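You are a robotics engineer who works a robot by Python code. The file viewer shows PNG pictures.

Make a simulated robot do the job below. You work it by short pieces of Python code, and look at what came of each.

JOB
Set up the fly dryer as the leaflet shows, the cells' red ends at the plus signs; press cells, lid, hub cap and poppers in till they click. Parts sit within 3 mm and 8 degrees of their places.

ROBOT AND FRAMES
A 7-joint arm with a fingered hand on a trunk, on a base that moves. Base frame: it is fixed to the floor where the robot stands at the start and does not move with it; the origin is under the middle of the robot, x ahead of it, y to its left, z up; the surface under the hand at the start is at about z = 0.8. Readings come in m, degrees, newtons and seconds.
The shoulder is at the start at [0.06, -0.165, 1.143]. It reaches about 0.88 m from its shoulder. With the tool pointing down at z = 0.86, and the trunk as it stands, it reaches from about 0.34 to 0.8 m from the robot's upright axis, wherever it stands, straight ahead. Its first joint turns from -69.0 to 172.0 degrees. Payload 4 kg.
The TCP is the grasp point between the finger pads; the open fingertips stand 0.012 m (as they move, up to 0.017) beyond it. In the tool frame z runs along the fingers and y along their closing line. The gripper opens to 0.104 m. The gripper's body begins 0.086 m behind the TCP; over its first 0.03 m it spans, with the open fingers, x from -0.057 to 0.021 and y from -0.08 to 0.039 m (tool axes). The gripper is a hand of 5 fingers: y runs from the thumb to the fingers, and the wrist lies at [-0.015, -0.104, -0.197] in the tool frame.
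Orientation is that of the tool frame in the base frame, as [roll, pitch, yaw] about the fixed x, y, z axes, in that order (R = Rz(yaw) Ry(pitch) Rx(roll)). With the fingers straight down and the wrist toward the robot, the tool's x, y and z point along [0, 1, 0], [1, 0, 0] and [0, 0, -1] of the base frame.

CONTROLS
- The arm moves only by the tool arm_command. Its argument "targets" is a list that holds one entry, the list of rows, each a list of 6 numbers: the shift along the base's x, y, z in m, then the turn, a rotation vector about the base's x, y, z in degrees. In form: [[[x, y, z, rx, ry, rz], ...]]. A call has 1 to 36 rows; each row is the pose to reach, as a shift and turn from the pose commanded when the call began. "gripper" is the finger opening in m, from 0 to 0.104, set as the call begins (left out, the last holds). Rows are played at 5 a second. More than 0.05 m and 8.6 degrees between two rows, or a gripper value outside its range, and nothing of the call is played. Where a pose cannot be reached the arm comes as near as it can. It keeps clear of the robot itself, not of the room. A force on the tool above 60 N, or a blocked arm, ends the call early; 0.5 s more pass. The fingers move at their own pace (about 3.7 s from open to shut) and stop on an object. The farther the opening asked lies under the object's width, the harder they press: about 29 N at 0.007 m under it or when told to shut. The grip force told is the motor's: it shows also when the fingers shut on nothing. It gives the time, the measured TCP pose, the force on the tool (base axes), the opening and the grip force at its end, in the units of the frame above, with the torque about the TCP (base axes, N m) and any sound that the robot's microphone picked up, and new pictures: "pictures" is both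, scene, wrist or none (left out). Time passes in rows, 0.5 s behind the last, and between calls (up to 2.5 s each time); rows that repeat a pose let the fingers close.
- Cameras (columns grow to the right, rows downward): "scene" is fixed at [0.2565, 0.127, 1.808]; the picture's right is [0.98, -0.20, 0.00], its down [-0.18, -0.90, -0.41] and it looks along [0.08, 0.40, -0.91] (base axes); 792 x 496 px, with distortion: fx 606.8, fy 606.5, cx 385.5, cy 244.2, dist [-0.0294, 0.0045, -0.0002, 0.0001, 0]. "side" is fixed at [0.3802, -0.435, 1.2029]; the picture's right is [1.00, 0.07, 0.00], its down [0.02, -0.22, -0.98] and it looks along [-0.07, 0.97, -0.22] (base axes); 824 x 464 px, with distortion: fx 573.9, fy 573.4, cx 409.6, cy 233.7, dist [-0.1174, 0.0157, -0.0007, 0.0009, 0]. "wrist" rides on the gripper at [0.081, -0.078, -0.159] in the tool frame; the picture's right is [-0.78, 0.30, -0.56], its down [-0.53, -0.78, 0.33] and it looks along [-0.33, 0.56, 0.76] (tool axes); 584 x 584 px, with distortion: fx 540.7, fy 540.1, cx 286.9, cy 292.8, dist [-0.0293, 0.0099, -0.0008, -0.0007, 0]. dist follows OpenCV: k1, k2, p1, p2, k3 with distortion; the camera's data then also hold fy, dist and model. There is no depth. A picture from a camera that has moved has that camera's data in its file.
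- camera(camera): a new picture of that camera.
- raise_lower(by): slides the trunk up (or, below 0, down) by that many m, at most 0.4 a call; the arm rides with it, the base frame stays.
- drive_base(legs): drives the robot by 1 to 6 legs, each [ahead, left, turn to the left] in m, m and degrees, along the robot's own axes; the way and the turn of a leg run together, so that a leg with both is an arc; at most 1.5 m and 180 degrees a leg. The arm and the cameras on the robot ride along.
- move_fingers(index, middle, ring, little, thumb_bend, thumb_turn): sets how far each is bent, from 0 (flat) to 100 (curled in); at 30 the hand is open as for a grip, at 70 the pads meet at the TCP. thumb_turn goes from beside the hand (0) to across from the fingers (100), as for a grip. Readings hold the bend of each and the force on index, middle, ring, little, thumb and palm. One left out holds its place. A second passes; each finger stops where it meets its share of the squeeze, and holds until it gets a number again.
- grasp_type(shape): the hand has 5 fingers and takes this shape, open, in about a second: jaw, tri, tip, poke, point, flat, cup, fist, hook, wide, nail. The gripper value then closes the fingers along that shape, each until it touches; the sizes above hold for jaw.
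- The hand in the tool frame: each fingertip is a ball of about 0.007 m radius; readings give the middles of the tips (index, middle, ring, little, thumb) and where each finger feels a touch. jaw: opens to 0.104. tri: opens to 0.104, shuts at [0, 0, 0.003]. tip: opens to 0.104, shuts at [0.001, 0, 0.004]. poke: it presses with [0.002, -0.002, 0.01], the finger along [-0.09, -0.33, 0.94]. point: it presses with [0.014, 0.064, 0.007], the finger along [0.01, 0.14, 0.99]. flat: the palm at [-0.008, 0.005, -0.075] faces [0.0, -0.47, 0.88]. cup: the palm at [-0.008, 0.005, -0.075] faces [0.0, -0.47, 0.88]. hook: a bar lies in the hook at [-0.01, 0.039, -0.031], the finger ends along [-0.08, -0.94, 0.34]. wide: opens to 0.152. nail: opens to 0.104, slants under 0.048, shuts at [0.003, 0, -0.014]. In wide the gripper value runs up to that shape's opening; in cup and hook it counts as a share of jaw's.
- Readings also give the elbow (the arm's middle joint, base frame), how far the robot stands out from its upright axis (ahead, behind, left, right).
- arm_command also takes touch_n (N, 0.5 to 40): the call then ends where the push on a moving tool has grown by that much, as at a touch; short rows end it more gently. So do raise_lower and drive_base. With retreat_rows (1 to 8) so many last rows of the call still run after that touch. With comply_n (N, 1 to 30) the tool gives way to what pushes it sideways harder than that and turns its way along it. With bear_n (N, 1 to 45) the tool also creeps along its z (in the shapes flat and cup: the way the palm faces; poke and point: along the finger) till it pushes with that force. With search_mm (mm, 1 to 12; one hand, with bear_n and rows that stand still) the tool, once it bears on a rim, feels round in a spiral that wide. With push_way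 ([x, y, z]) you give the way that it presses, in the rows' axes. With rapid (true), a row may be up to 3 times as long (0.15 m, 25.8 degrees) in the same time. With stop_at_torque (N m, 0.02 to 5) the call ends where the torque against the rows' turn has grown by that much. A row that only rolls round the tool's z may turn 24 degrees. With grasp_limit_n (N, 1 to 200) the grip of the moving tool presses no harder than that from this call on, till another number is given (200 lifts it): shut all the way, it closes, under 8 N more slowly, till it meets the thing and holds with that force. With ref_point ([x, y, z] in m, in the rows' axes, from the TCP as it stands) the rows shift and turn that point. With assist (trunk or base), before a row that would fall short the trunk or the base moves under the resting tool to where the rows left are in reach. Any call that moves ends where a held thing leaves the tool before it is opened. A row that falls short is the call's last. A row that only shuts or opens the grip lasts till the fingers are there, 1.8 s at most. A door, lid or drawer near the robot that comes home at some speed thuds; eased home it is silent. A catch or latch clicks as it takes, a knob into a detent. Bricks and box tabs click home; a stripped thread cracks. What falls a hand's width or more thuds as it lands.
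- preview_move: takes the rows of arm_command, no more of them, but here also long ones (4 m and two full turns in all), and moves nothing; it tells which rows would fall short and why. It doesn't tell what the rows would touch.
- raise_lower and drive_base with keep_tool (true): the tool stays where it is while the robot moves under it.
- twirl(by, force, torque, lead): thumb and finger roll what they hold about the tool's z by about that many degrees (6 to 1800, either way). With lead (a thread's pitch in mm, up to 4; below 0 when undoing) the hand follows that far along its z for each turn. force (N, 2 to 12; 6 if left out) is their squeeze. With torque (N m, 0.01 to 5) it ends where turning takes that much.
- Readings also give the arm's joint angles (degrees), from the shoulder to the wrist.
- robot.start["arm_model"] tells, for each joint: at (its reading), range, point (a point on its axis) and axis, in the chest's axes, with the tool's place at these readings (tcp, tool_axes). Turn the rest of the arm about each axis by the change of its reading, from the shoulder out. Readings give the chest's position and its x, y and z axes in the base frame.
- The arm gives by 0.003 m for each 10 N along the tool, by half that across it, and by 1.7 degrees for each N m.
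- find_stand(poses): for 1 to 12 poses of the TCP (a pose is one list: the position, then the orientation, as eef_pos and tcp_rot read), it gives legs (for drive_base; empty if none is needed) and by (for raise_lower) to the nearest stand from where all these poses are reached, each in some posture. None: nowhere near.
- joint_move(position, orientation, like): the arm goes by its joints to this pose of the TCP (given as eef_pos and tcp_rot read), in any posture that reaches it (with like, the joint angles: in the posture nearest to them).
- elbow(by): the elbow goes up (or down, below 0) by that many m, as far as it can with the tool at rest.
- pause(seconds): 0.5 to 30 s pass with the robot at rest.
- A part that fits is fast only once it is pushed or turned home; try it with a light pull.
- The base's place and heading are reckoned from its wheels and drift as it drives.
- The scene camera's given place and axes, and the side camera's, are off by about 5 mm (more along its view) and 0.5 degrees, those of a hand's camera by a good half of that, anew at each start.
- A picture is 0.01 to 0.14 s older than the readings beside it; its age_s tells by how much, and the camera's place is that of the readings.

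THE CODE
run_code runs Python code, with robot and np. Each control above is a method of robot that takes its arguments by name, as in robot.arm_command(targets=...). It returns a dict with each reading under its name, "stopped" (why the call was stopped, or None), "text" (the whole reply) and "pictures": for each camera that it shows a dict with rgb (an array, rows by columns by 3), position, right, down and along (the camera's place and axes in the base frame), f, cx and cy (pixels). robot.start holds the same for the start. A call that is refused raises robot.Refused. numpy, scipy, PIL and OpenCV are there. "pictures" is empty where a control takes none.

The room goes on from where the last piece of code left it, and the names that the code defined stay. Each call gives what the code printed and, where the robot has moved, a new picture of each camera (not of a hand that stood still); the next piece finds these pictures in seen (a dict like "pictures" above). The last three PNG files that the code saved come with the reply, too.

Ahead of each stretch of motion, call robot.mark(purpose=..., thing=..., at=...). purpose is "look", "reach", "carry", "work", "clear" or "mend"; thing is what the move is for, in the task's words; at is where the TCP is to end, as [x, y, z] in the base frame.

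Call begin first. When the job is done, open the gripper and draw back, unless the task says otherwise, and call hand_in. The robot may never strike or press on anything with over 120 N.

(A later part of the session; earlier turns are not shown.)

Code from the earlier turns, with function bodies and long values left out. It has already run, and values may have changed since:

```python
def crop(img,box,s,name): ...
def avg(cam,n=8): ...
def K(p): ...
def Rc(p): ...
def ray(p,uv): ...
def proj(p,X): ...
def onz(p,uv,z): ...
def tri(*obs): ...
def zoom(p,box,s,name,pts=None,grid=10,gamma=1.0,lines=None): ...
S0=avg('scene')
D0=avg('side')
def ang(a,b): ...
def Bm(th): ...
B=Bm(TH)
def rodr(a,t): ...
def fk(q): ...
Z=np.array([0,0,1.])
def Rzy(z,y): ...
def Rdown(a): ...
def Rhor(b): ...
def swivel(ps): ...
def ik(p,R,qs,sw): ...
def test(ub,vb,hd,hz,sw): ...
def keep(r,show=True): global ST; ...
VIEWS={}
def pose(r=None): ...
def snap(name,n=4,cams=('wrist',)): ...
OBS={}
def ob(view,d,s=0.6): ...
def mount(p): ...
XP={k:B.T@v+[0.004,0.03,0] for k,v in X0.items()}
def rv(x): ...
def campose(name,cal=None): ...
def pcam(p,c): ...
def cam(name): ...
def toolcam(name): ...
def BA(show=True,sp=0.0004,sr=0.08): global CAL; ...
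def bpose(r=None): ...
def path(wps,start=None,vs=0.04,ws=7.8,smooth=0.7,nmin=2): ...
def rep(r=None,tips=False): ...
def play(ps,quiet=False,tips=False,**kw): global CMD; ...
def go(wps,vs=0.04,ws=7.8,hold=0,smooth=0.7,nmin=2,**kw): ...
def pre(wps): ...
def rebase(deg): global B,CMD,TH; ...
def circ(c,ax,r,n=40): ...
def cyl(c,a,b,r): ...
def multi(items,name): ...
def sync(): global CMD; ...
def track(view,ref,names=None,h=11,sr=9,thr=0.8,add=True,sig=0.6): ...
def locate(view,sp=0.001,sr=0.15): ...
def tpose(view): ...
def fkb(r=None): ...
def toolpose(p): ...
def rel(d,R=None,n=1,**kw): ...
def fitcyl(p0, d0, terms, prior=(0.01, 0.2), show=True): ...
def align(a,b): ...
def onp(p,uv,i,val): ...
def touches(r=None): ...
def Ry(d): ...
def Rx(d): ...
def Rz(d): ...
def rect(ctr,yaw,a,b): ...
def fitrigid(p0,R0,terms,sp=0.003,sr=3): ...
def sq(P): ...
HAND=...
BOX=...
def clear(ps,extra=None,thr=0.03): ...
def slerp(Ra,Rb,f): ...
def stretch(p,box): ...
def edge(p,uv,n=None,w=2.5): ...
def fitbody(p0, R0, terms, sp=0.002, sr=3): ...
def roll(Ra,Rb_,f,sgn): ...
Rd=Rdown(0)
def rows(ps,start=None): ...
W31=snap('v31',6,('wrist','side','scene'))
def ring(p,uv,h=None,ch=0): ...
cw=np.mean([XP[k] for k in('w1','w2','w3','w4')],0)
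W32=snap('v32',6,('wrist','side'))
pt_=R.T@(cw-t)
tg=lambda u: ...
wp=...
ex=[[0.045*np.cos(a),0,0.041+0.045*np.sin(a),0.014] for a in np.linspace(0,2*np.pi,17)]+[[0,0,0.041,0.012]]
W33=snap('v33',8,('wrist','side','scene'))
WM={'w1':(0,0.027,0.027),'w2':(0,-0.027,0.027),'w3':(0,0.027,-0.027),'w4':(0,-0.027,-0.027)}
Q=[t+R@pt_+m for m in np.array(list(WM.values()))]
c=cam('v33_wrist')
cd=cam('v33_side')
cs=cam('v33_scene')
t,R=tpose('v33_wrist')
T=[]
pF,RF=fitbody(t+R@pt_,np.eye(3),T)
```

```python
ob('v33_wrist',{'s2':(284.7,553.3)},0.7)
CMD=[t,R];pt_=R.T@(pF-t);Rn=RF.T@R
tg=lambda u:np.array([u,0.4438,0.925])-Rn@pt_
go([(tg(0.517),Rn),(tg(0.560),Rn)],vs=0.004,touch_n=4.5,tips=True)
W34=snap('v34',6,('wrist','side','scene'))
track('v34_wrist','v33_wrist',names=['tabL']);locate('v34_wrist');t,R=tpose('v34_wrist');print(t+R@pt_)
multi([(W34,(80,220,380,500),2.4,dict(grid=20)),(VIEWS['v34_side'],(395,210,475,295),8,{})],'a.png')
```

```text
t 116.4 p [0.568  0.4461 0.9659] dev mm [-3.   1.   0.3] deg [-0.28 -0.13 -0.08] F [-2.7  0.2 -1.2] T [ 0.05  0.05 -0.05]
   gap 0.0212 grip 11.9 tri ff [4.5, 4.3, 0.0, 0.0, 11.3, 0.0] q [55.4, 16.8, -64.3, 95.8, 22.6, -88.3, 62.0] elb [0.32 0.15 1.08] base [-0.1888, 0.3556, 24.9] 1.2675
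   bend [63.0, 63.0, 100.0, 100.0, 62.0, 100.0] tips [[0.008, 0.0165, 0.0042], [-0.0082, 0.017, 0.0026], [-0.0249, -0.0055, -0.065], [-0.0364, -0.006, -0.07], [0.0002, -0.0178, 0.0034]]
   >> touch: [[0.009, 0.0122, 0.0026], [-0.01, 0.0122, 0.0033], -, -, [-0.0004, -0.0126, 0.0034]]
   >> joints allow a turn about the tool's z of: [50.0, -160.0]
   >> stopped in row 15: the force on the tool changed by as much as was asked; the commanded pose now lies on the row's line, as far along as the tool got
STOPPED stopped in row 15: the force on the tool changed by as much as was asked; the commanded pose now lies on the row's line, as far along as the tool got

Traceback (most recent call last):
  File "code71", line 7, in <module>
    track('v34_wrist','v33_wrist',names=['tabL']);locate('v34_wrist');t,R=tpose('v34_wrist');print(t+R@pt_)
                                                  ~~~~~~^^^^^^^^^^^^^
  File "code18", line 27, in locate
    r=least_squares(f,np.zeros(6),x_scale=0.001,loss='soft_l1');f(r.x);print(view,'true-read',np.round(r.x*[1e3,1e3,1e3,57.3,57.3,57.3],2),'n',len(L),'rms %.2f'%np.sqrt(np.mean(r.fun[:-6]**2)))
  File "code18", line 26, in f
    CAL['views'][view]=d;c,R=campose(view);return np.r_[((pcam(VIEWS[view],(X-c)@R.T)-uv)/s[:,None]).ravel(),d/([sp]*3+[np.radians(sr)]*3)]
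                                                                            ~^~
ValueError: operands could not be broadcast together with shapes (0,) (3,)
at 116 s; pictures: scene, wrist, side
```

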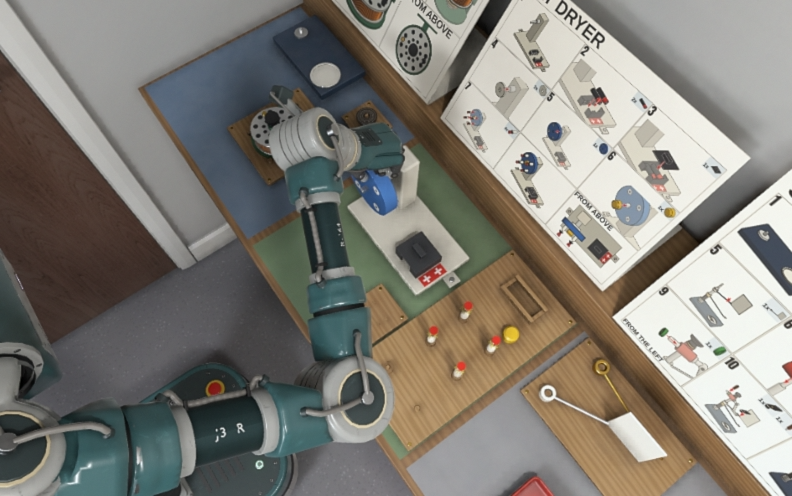

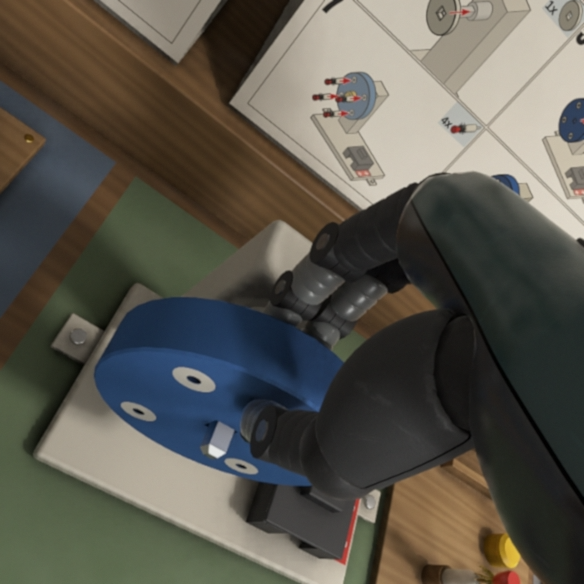

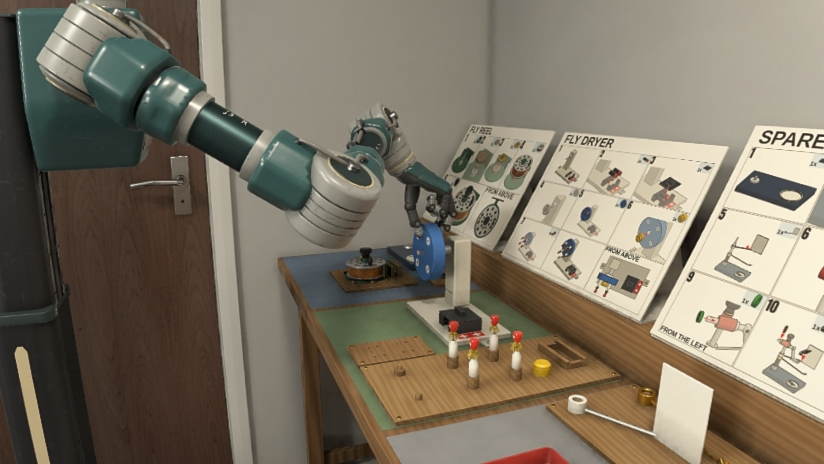

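```python
c=cam('v34_wrist');print(proj(c,[XP['tabL'],XP['hFLb']]))
zoom(W34,(40,290,330,570),4.3,'a.png',grid=20,gamma=0.7,pts=proj(c,list(XP.values())))
ob('v34_wrist',{'tabL':(77.5,337.3)},1.0);locate('v34_wrist');c=cam('v34_wrist');cd=cam('v34_side');cs=cam('v34_scene');t,R=tpose('v34_wrist')
T=[]
for cc,ks,h,sg in((c,('w1','w3','w4'),26,0.6),(cd,('w2','w3','w4'),6,0.3),(cs,('w2','w4'),6,0.3)):
    for k in ks:
        p0=proj(cc,t+R@pt_+WM[k]-[0.002,0,0])[0];q=ring(cc,p0,h=h);print(cc['cam'],k,q,q-p0);T.append(('pt',cc,WM[k],q,sg))
pF,RF=fitbody(t+R@pt_,np.eye(3),T)
```

```text
[[ 78.0576 335.1444]
 [245.2648 520.0782]]
v34_wrist true-read [ 0.81  0.25  0.24  0.02 -0.05 -0.01] n 1 rms 0.33
wrist w1 [193.4949 379.07  ] [ 0.5917 -0.9873]
wrist w3 [137.9561 410.9134] [0.397  2.4392]
wrist w4 [240.8453 465.8033] [1.8711 2.3006]
side w2 [427.7867 240.7281] [0.1627 0.2968]
side w3 [416.8204 261.8084] [-0.342   0.7431]
side w4 [427.026  268.6667] [-0.3585  0.3356]
scene w2 [375.8894 190.3593] [0.6173 0.1792]
scene w4 [375.851 206.667] [0.1697 0.9132]
fit [0.5564 0.4439 0.9248] d [-1.9  -0.75 -0.69 -0.76  1.43 -0.18] sd [0.16 0.16 0.28 0.26 0.3  0.31] 
res [-0.1  0.2  0.8  0.4 -1.3  0.2  0.9 -0.3  1.  -0.2  0.8  0.1 -0.4 -0.4 -0.4 -0.5]
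at 116 s; pictures: a.png
```

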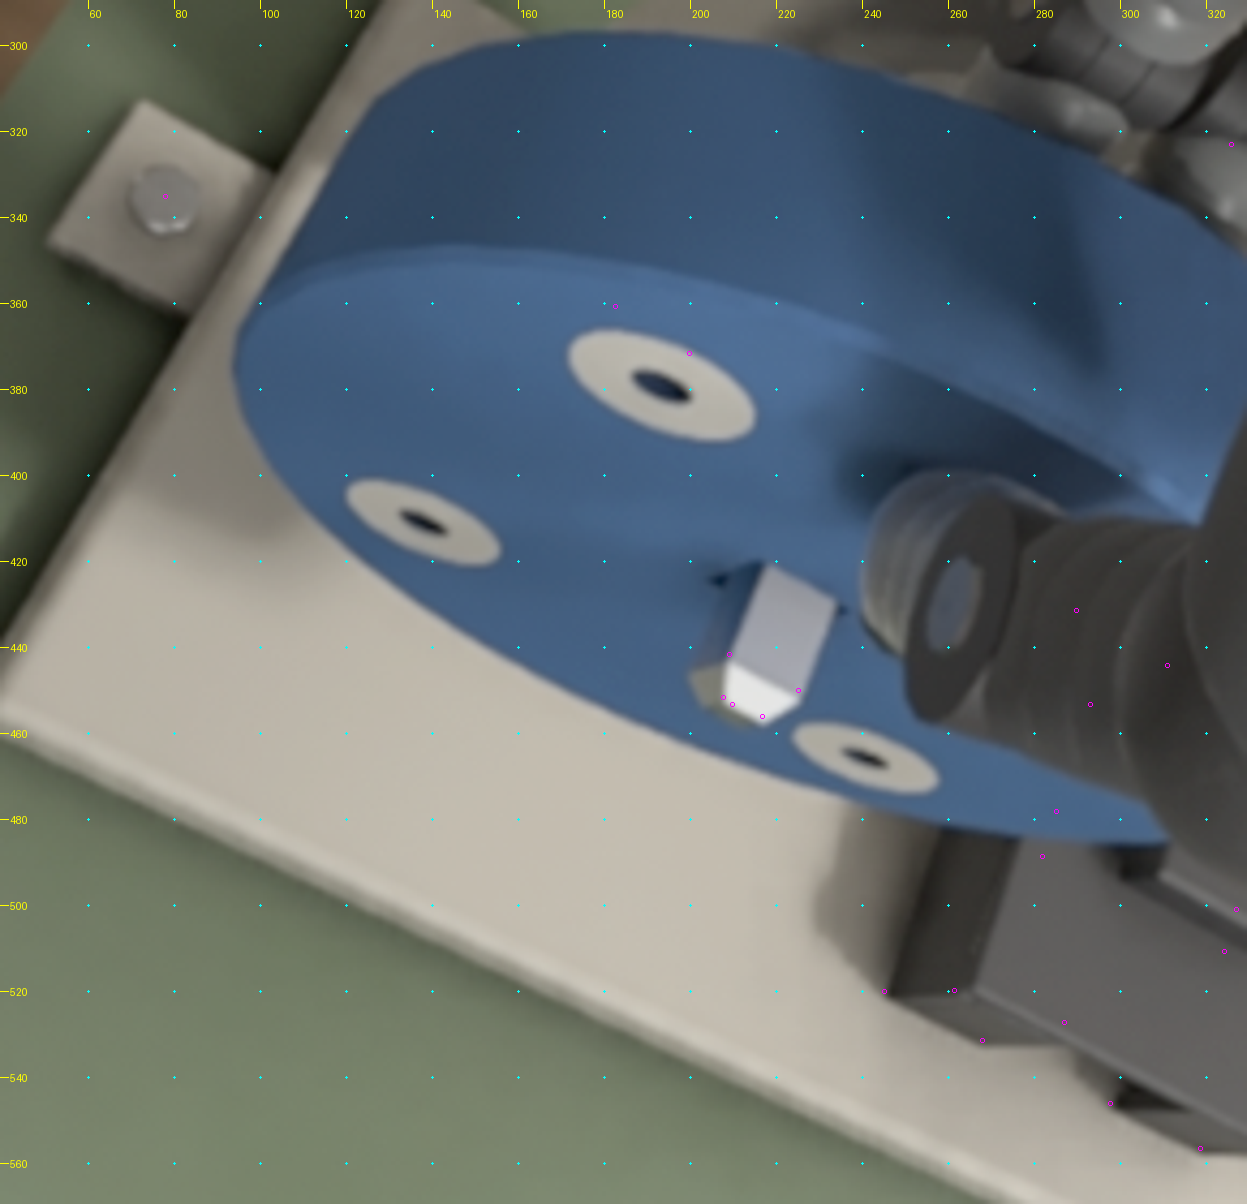

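```python
ob('v34_wrist',{'tabL':(77.8,335.8),'hFLb':(246,521),'hFLib':(268,533),'topL':(209.3,443),'topR':(225.3,452.5)},0.8)
BA(show=False)
c1,c2=cam('v31_wrist'),cam('v32_wrist');cd=cam('D');cs=cam('S')
pcap=np.array([0.6224,0.1228,0.8083])
multi([(W31,(120,520,205,584),5,dict(lines=cyl(c1,pcap,pcap+0.018*Z,0.013))),(W32,(150,525,240,584),5,dict(lines=cyl(c2,pcap,pcap+0.018*Z,0.013)))],'a.png')
multi([(D0,(525,350,560,385),16,dict(lines=cyl(cd,pcap,pcap+0.018*Z,0.013))),(S0,(495,318,530,353),16,dict(lines=cyl(cs,pcap,pcap+0.018*Z,0.013)))],'b.png')
BOX['wheel2']=[0.556,0.58,0.389,0.499,0.87,0.98]
CMD=list(tpose('v34_wrist'));Rk=Rdown(60)
wp=[(CMD[0]+[0,0,0.04],None,0.02),([0.575,0.39,1.01],Rdown(8)),([0.6224,0.125,0.92],Rk),([0.6224,0.1228,0.86],None,0.025)]
HAND0=HAND.copy()
clear(path(wp+[([0.6224,0.1228,0.823],)]));pre(wp+[([0.6224,0.1228,0.823],)]);
```

```text
clearance (m,row,sphere): {'post': (0.0206, 0, 0), 'shaft': (0.0283, 0, 2), 'washer': (0.0156, 0, 0), 'wheel2': (0.0052, 0, 2), 'p4': (0.0169, 12, 2), 'cap': (0.0001, 15, 1), 'table': (0.002, 15, 0), 'wheel': (0.0074, 15, 4)} rows 16
16 every row is in reach
fingertips at the last pose, as now bent (base frame): [[0.505, 0.391, 0.818], [0.523, 0.391, 0.819], [0.537, 0.367, 0.887], [0.549, 0.365, 0.892], [0.511, 0.357, 0.819]]
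at 116 s; pictures: scene, wrist, side, a.png, b.png
```

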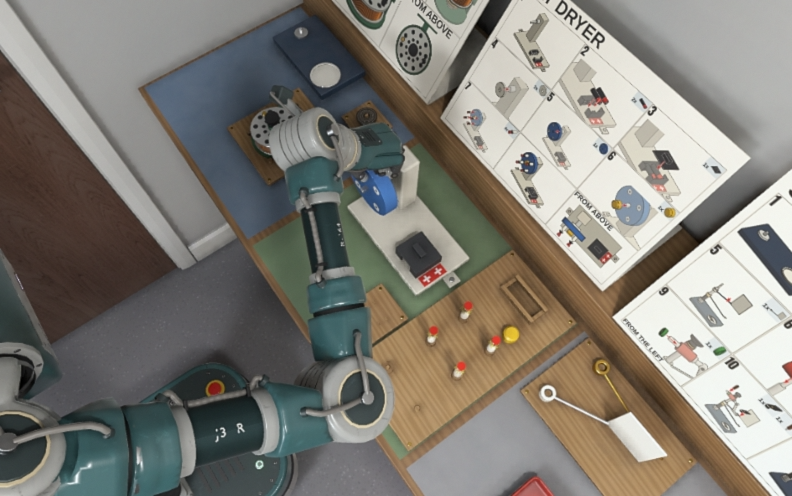

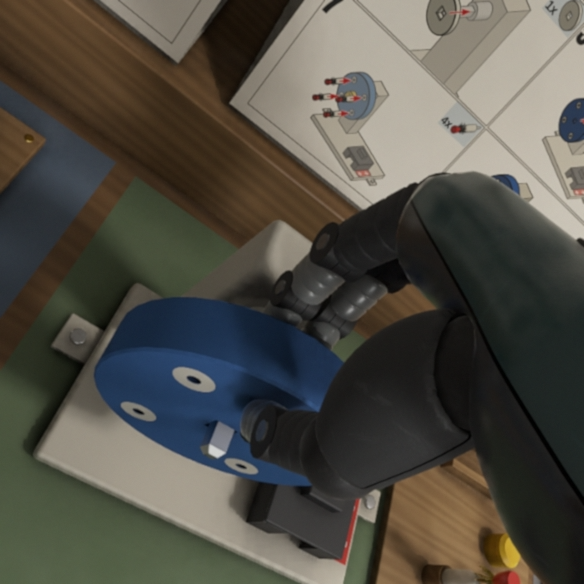

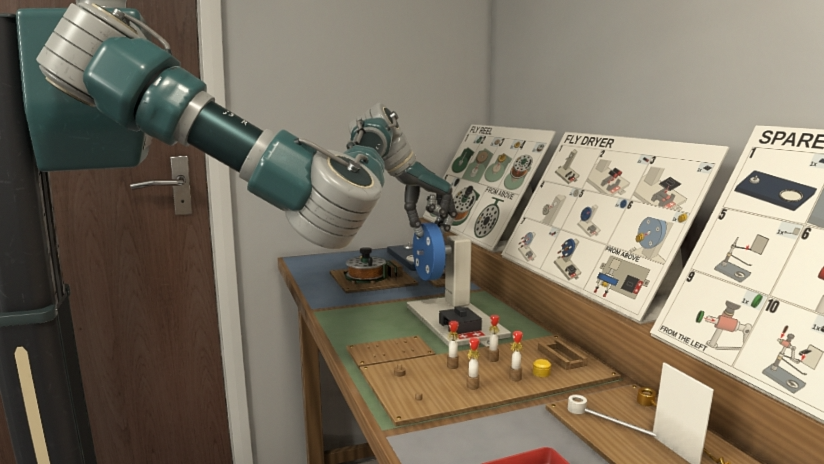

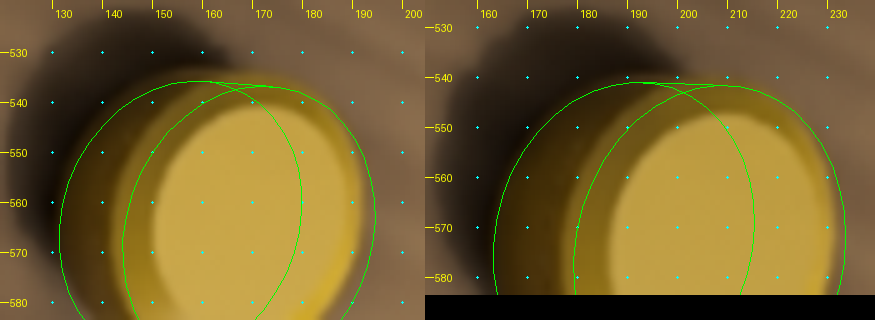

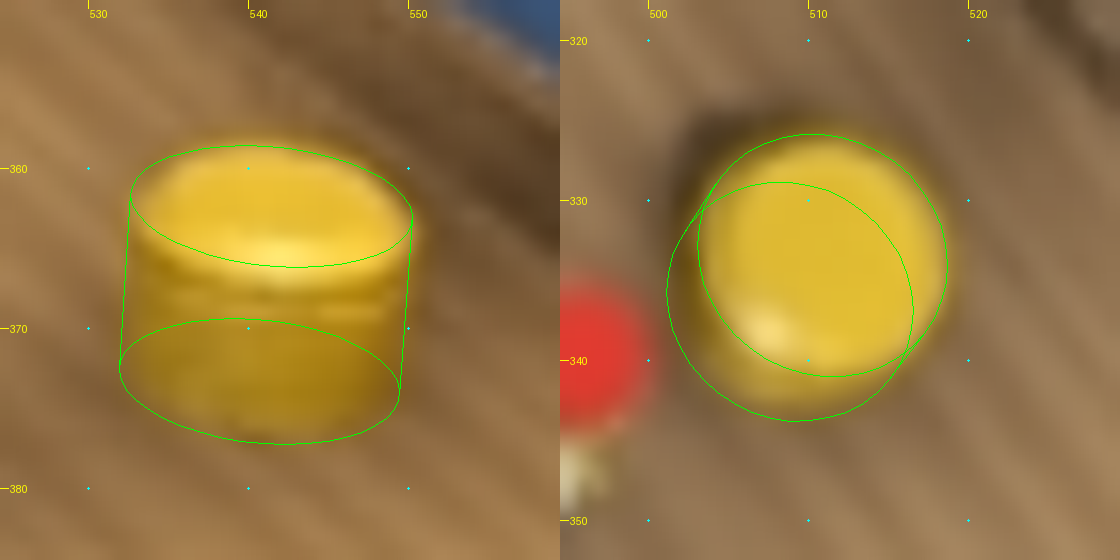

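```python
robot.mark(purpose='clear',thing='wheel',at=(B@(CMD[0]+[0,0,0.04])).tolist())
rel([-0.0005,0,0],n=2,gripper=0.036,quiet=True);print(ST['finger_gap'],ST['finger forces'])
robot.mark(purpose='reach',thing='hub cap',at=(B@[0.6232,0.1233,0.823]).tolist())
wp=[(CMD[0]+[0,0,0.04],None,0.02),([0.575,0.39,1.01],Rdown(8)),([0.6232,0.126,0.92],Rk),([0.6232,0.1233,0.85],None,0.025)]
go(wp,hold=1,tips=True)
W35=snap('v35',8,('wrist','side','scene'));c=cam('v35_wrist')
pcap=np.array([0.6232,0.1233,0.8083])
zoom(W35,(0,0,584,584),2.3,'a.png',grid=20,gamma=0.8,pts=proj(c,list(XP.values())),lines=cyl(c,pcap,pcap+0.0155*Z,0.013)+[proj(c,circ(pcap+0.018*Z,Z,0.0105))])
Q=[pF+m for m in np.array(list(WM.values()))]
multi([(VIEWS['v35_side'],(400,210,475,295),9,dict(pts=proj(cam('D'),Q))),(VIEWS['v35_scene'],(335,140,420,225),8,dict(pts=proj(cam('S'),Q)))],'b.png')
```

```text
0.0361 [0.1, 0.0, 0.0, 0.1, 0.0, 0.0]
t 121.8 p [0.6235 0.1203 0.8473] dev mm [ 0.3 -3.  -2.7] deg [ 0.09 -0.05  0.15] F [ 0.4 -0.2  0.4] T [-0.02 -0.02  0.  ]
   gap 0.0361 grip 0.1 tri ff [0.0, 0.1, 0.0, 0.0, 0.0, 0.0] q [51.6, 37.6, -47.4, 47.6, 92.0, -65.1, -69.7] elb [0.27 0.04 1.1 ] base [-0.1888, 0.3556, 24.9] 1.2672
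   bend [56.0, 56.0, 95.0, 96.0, 56.0, 100.0] tips [[0.0094, 0.0252, 0.0037], [-0.0086, 0.0253, 0.0039], [-0.0251, -0.0064, -0.0546], [-0.0355, -0.0078, -0.0621], [-0.0005, -0.026, 0.0025]]
   >> joints allow a turn about the tool's z of: [180.0, -20.0]
at 122 s; pictures: scene, wrist, side, a.png, b.png
```

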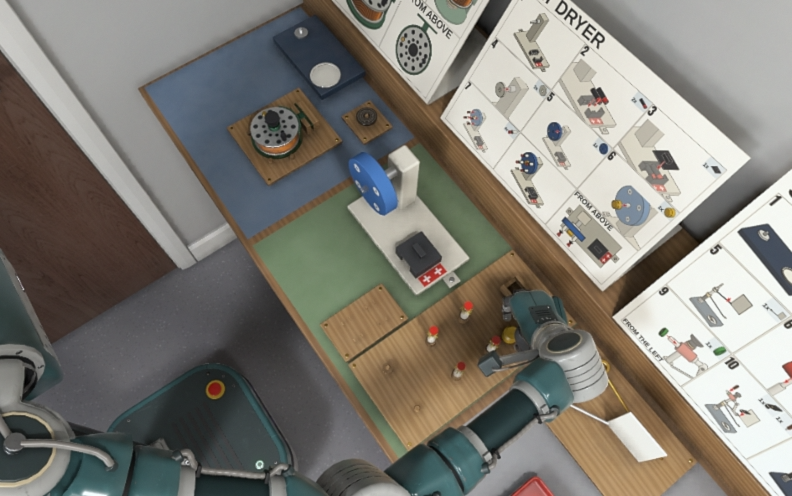

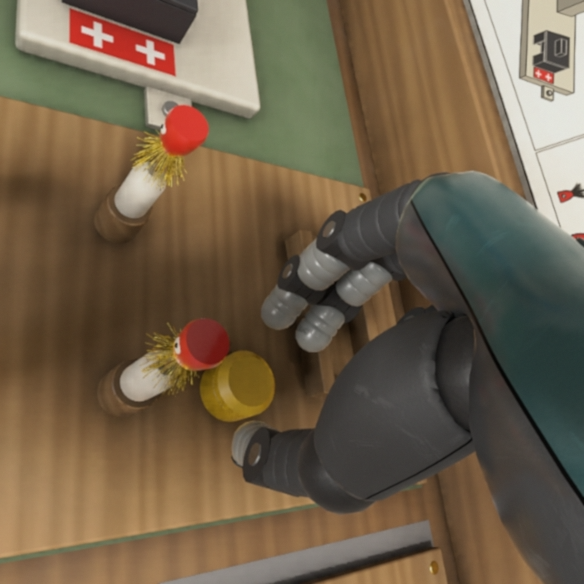

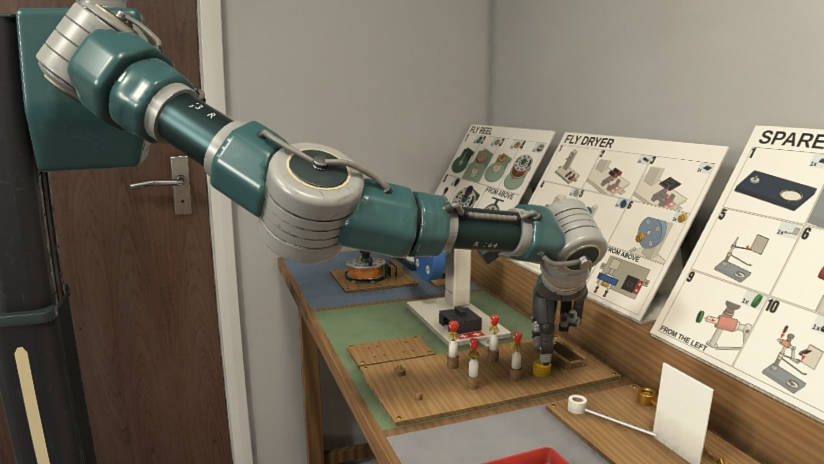

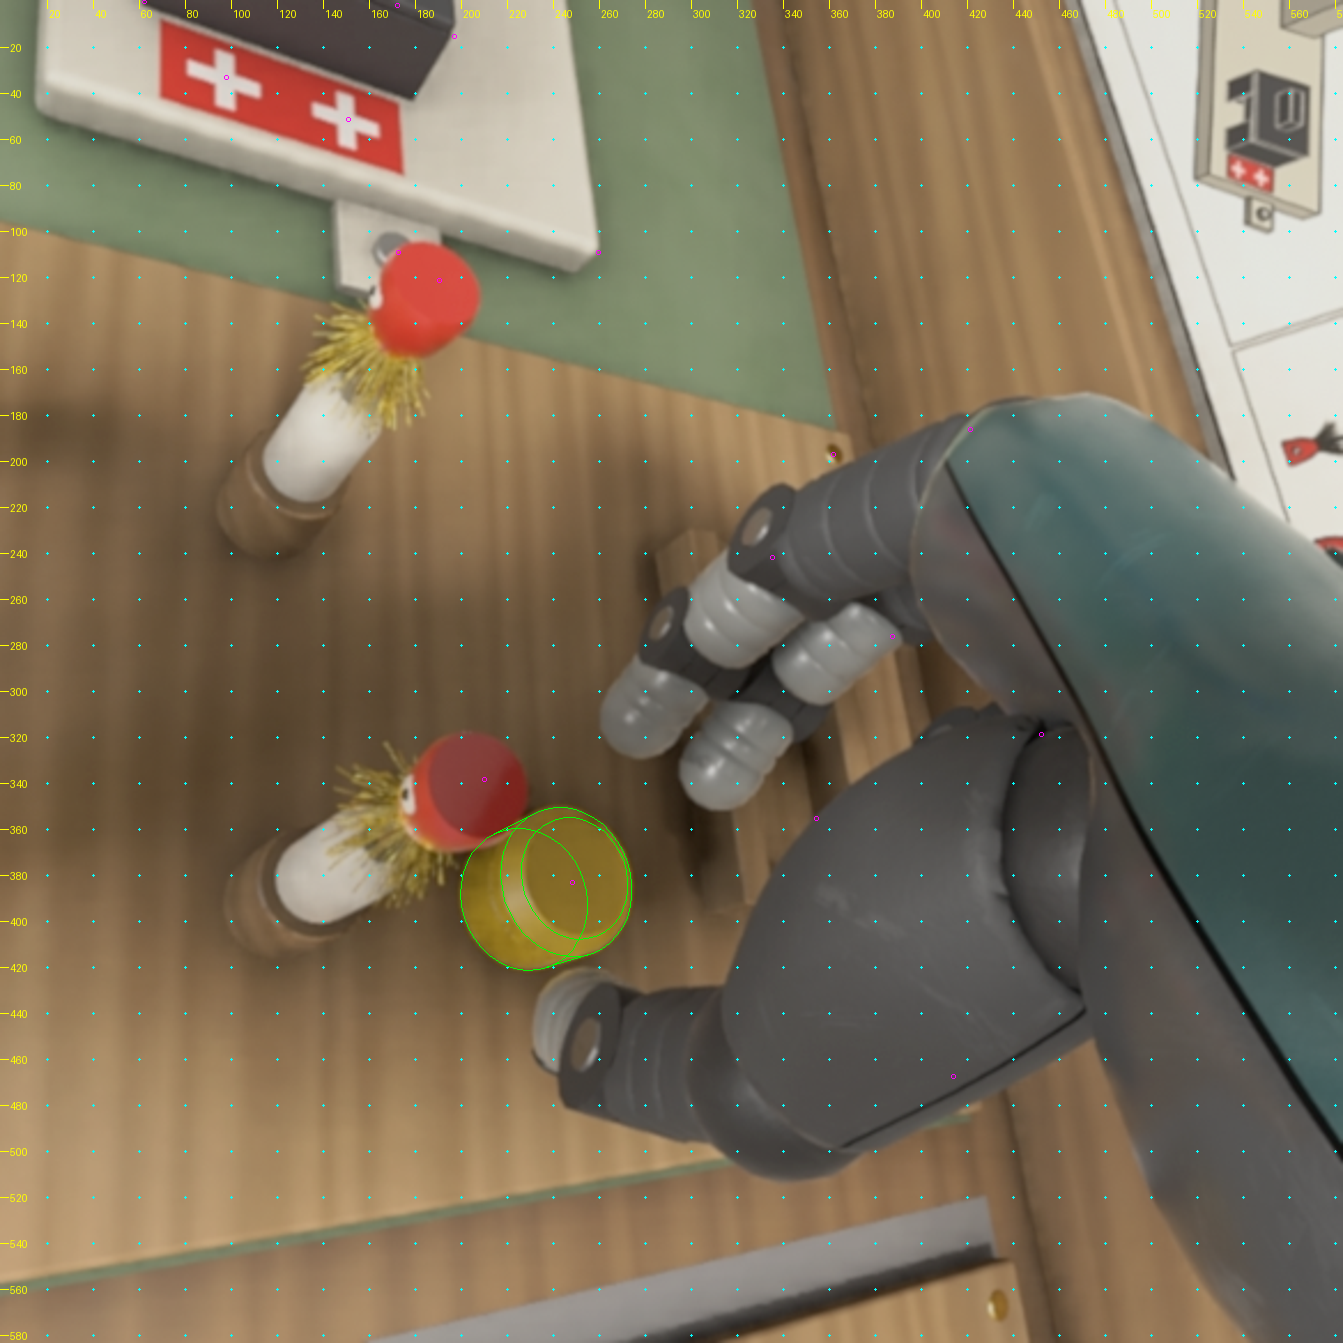

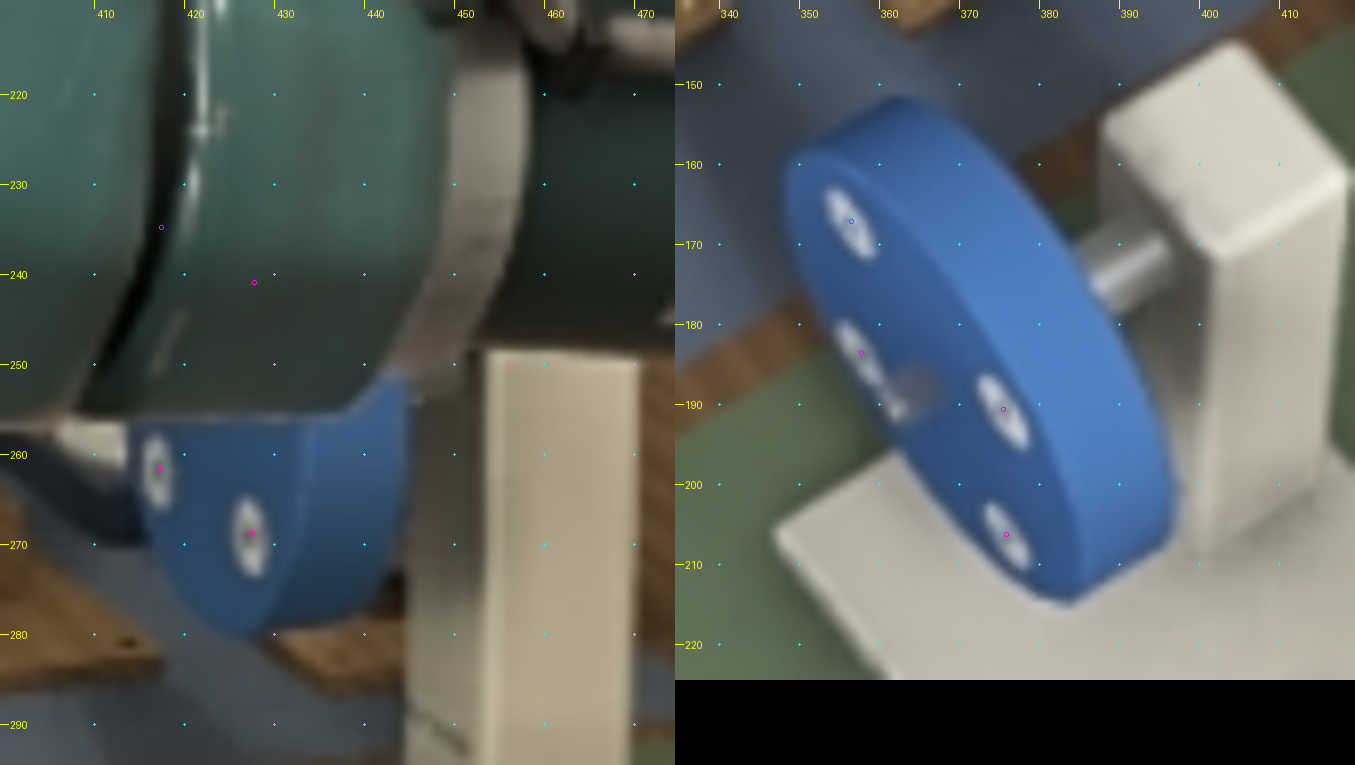

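```python
ob('v35_wrist',{'plus1':(96.8,33.6),'plus2':(149.6,51.5),'b4':(362.3,196.5)},0.7);ob('v35_wrist',{'cap':(249.3,381.5)},1)
locate('v35_wrist');CMD=list(tpose('v35_wrist'));print(CMD[0])
pk=np.array([0.6232,0.1233,0.8225])-Rk@[0.0002,0.001,0]
go([(pk+[0,0,0.016],Rk,0.008),(pk,)],vs=0.005,touch_n=3)
W36=snap('v36',6);track('v36_wrist','v35_wrist',names=['plus1','plus2','b4','cap'],h=9,thr=0.7)
c=cam('v36_wrist')
zoom(W36,(80,150,400,500),3.4,'a.png',grid=20,gamma=0.8,pts=proj(c,list(XP.values())),lines=cyl(c,pcap,pcap+0.0155*Z,0.013)+[proj(c,circ(pcap+0.018*Z,Z,0.0105))])
t,R=tpose('v36_wrist');print(t,R.T@(pcap-t))
```

```text
v35_wrist true-read [-0.02 -0.25 -0.11  0.11  0.08 -0.13] n 4 rms 0.71
[0.6236 0.1206 0.8477]
t 123.5 p [0.6224 0.1224 0.8231] dev mm [-0.5  0.   0.6] deg [ 0.09 -0.05  0.15] F [ 0.5 -0.5  0. ] T [ 0.    0.   -0.02]
   gap 0.0361 grip 0.1 tri ff [0.1, 0.0, 0.0, 0.1, 0.0, 0.1] q [50.6, 35.3, -46.9, 43.5, 92.0, -63.6, -73.1] elb [0.27 0.05 1.1 ] base [-0.1888, 0.3556, 24.9] 1.2672
   >> joints allow a turn about the tool's z of: [170.0, -10.0]
plus2 [-2.8  0.4] 0.99; b4 [0.7 0.8] 0.92; 
[0.6226 0.1229 0.8233] [-0.0003  0.0007  0.015 ]
at 123 s; pictures: scene, wrist, side, a.png
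```

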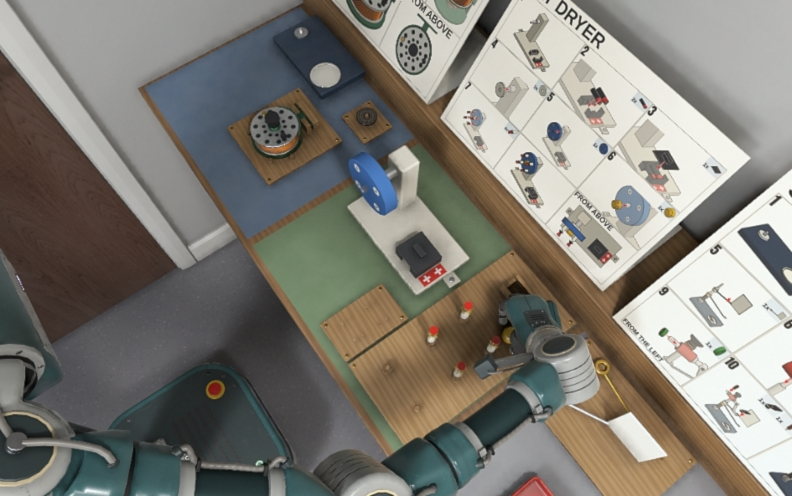

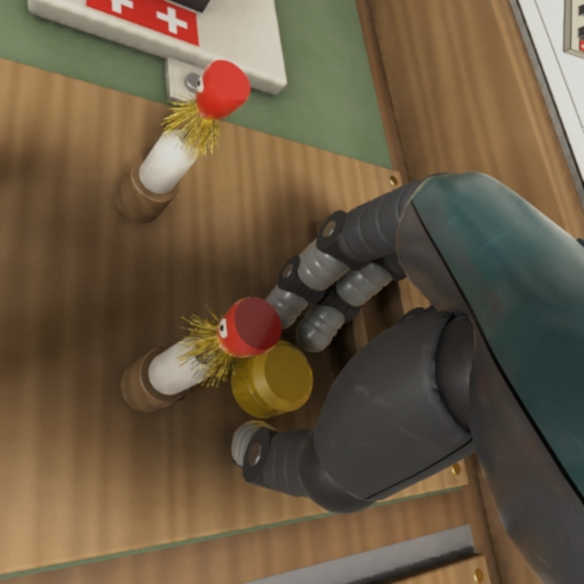

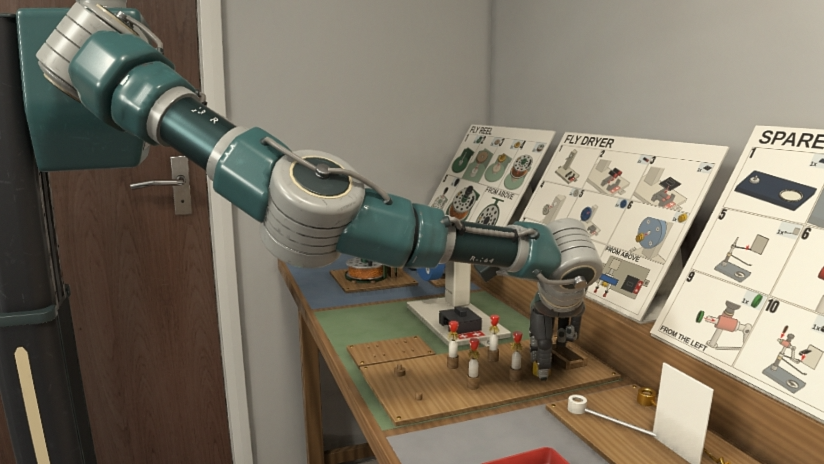

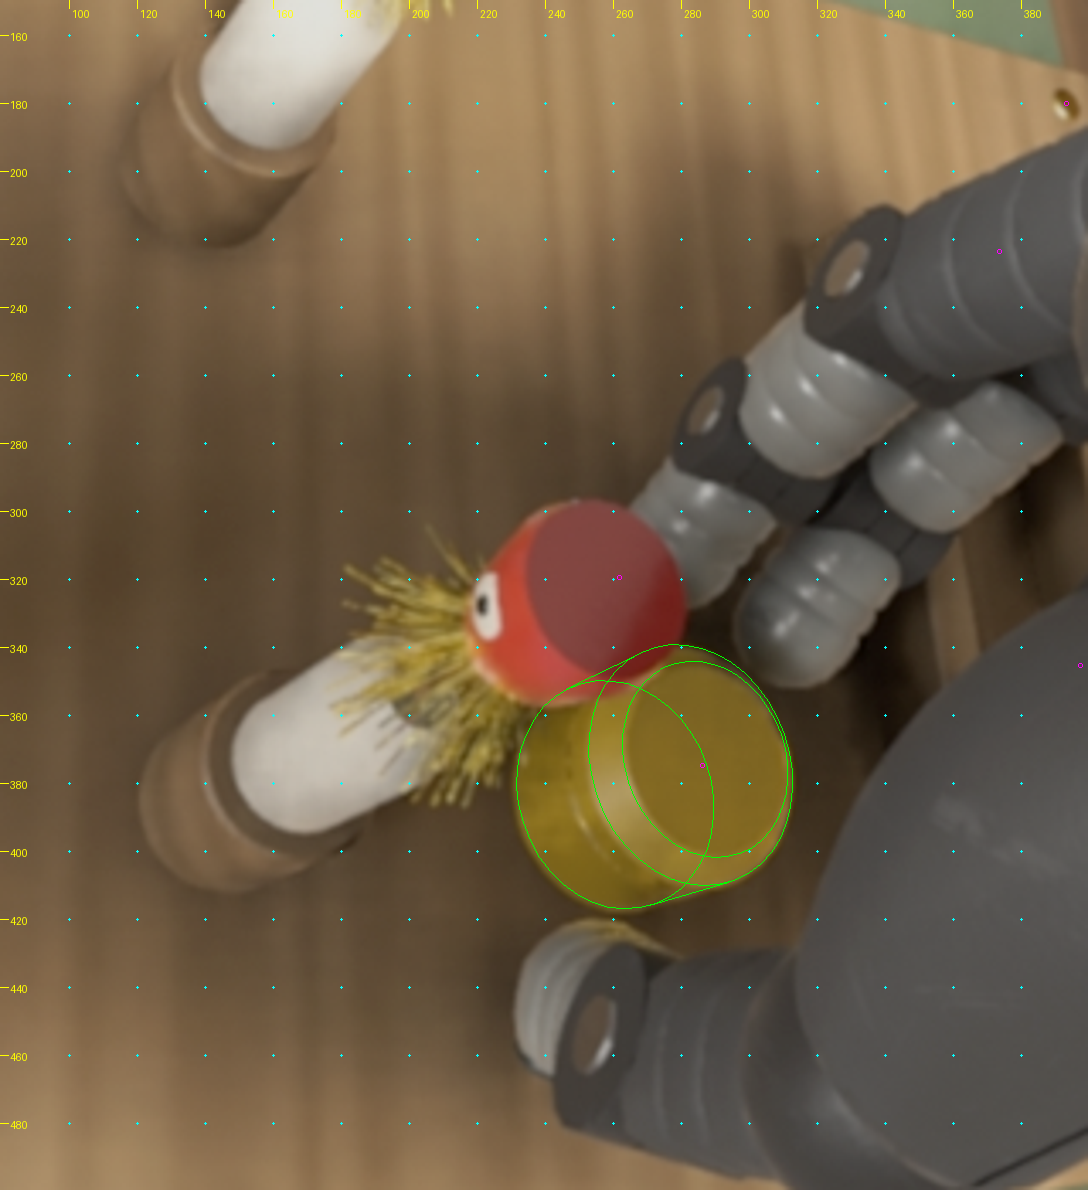

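```python
CMD=[t,R]
rel([0.0002,0,-0.0008],n=5,gripper=0.012,grasp_limit_n=10,tips=True)
W37=snap('v37',6)
Rb=Rhor(120);t=CMD[0]
wp=[(t+[0,0,0.02],None,0.008),(t+[0,0.003,0.09],None,0.03),([0.53,0.27,0.94],slerp(Rk,Rb,0.45)),([0.485,0.43,0.927],slerp(Rk,Rb,0.97)),([0.497,0.4438,0.925],Rb,0.015)]
clear(path(wp),[[0,0,0.006,0.016]]);pre(wp+[([0.55,0.4438,0.925],)])
zoom(W37,(200,270,380,470),5,'a.png',grid=20,gamma=0.8)
```

```text
t 125.4 p [0.6229 0.1226 0.8226] dev mm [ 0.  -0.3  0.1] deg [ 0.04 -0.1   0.07] F [ 0.2 -0.5 -0.1] T [-0.03 -0.03 -0.04]
   gap 0.0191 grip 9.9 tri ff [4.3, 5.3, 0.0, 0.1, 9.3, 0.0] q [50.6, 35.2, -46.9, 43.3, 92.0, -63.6, -73.2] elb [0.27 0.05 1.1 ] base [-0.1888, 0.3556, 24.9] 1.2672
   bend [63.0, 63.0, 100.0, 100.0, 63.0, 100.0] tips [[0.0083, 0.0162, 0.0041], [-0.0093, 0.0163, 0.0044], [-0.0246, -0.0061, -0.0642], [-0.0371, -0.0062, -0.0708], [-0.0008, -0.0167, 0.0029]]
   >> mean force: [-0.03, -0.27, 0.01]
   >> touch: [[0.006, 0.0123, 0.0032], [-0.0066, 0.0119, 0.0042], -, -, [-0.0011, -0.0117, 0.0033]]
   >> joints allow a turn about the tool's z of: [170.0, -10.0]
clearance (m,row,sphere): {'table': (-0.0052, 0, 21), 'wheel': (0.0089, 0, 4), 'cap': (-0.016, 0, 21), 'p4': (0.016, 4, 2), 'p2': (0.0204, 7, 21), 'shaft': (0.024, 22, 21)} rows 23
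24 every row is in reach
fingertips at the last pose, as now bent (base frame): [[0.313, 0.638, 0.907], [0.307, 0.652, 0.916], [0.244, 0.626, 0.943], [0.234, 0.632, 0.949], [0.316, 0.63, 0.94]]
at 125 s; pictures: scene, wrist, side, a.png
```

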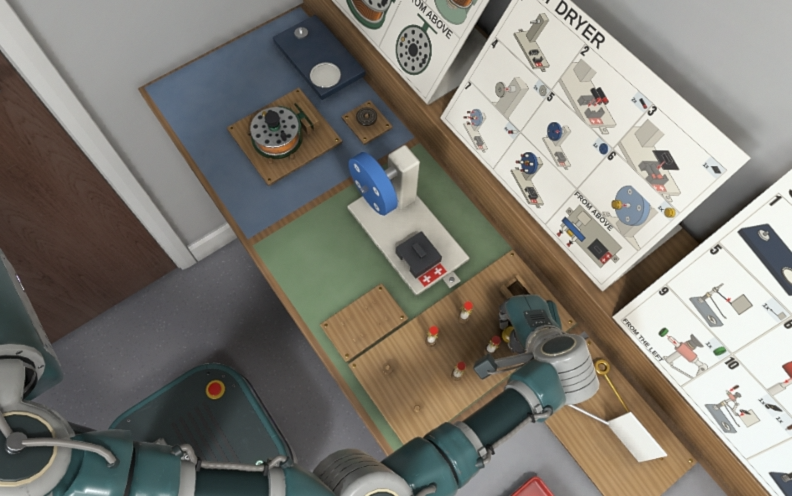

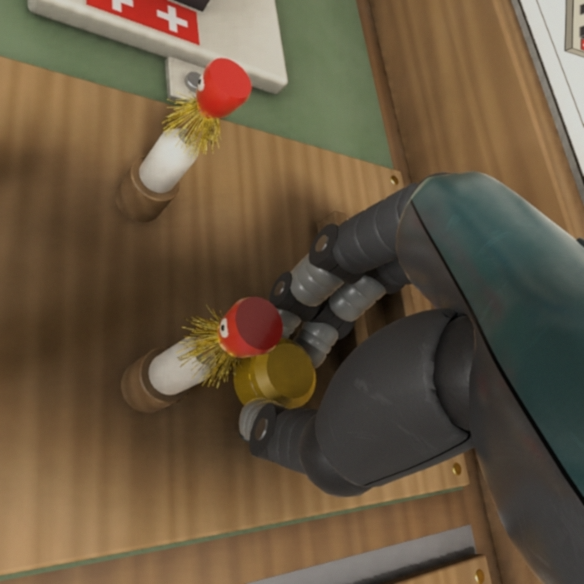

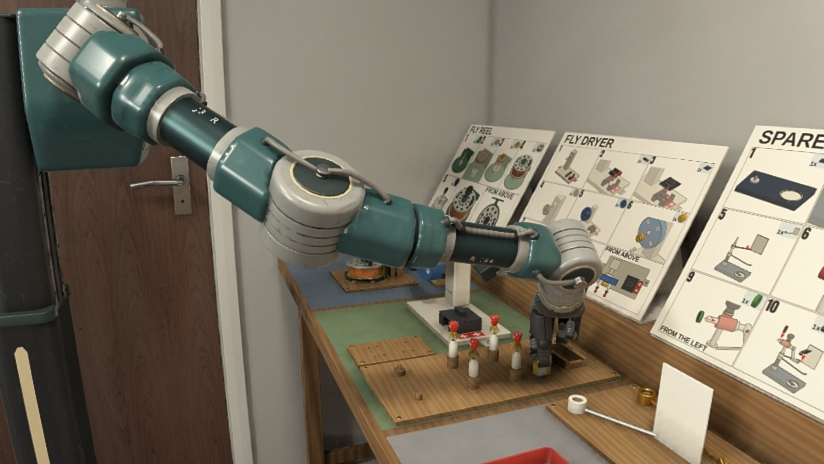

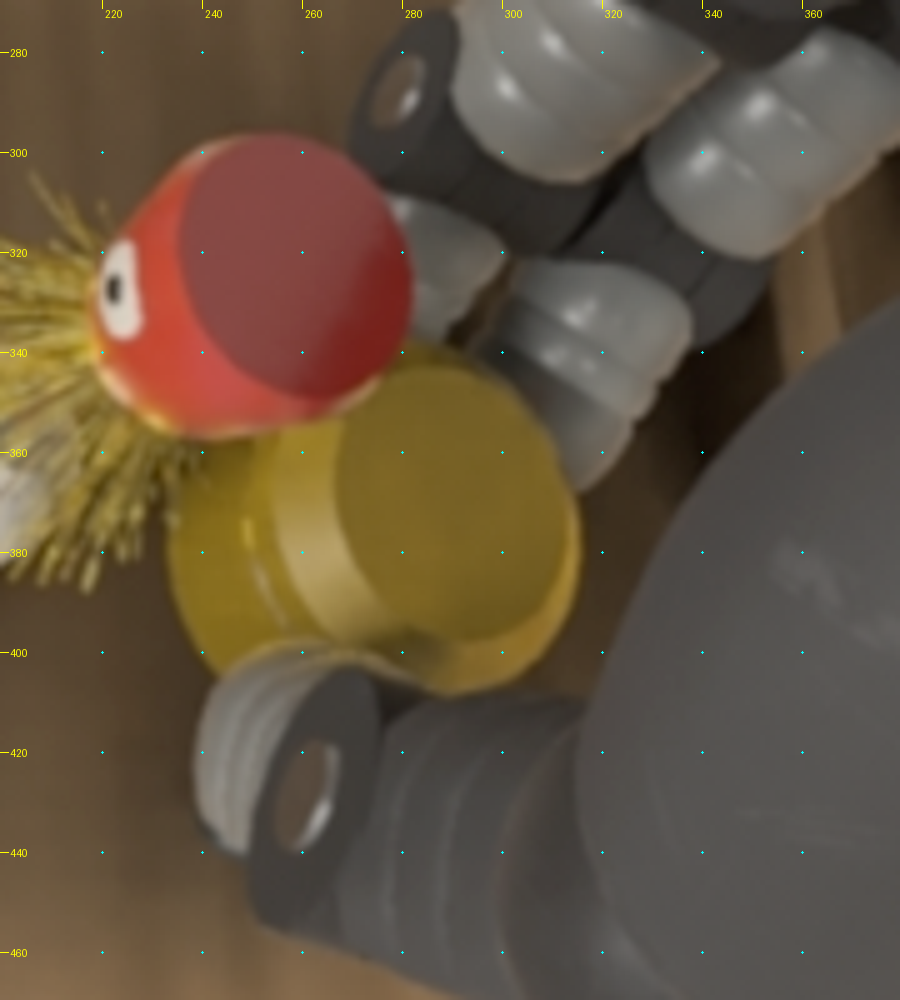

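```python
robot.mark(purpose='carry',thing='hub cap',at=(B@[0.542,0.4438,0.925]).tolist())
go(wp,hold=1,tips=True)
W38=snap('v38',8,('wrist','side','scene'));c=cam('v38_wrist')
zoom(W38,(0,100,420,540),3,'a.png',grid=20,gamma=0.8,pts=proj(c,list(XP.values())+Q))
multi([(VIEWS['v38_side'],(365,215,455,290),8,dict(gamma=0.8)),(VIEWS['v38_scene'],(315,150,400,235),7,dict(gamma=0.8))],'b.png')
```

```text
t 130.5 p [0.4995 0.444  0.9254] dev mm [2.5 0.2 0.4] deg [ 0.   -0.35 -0.05] F [ 0.1 -0.7 -0.1] T [ 0.02 -0.03 -0.02]
   gap 0.0191 grip 10.7 tri ff [4.2, 5.5, 0.0, 0.0, 9.2, 0.0] q [46.0, 28.7, -89.6, 113.9, -11.4, -67.3, -65.0] elb [0.26 0.09 1.05] base [-0.1888, 0.3556, 24.9] 1.2672
   bend [63.0, 63.0, 100.0, 100.0, 63.0, 100.0] tips [[0.0083, 0.0162, 0.0041], [-0.0093, 0.0163, 0.0044], [-0.0247, -0.005, -0.0648], [-0.0371, -0.0062, -0.0708], [-0.0008, -0.0167, 0.0029]]
   >> touch: [[0.0063, 0.0122, 0.0042], [-0.0056, 0.0126, 0.0038], -, -, [-0.0003, -0.0124, 0.0031]]
   >> joints allow a turn about the tool's z of: [60.0, -110.0]
at 131 s; pictures: scene, wrist, side, a.png, b.png
```

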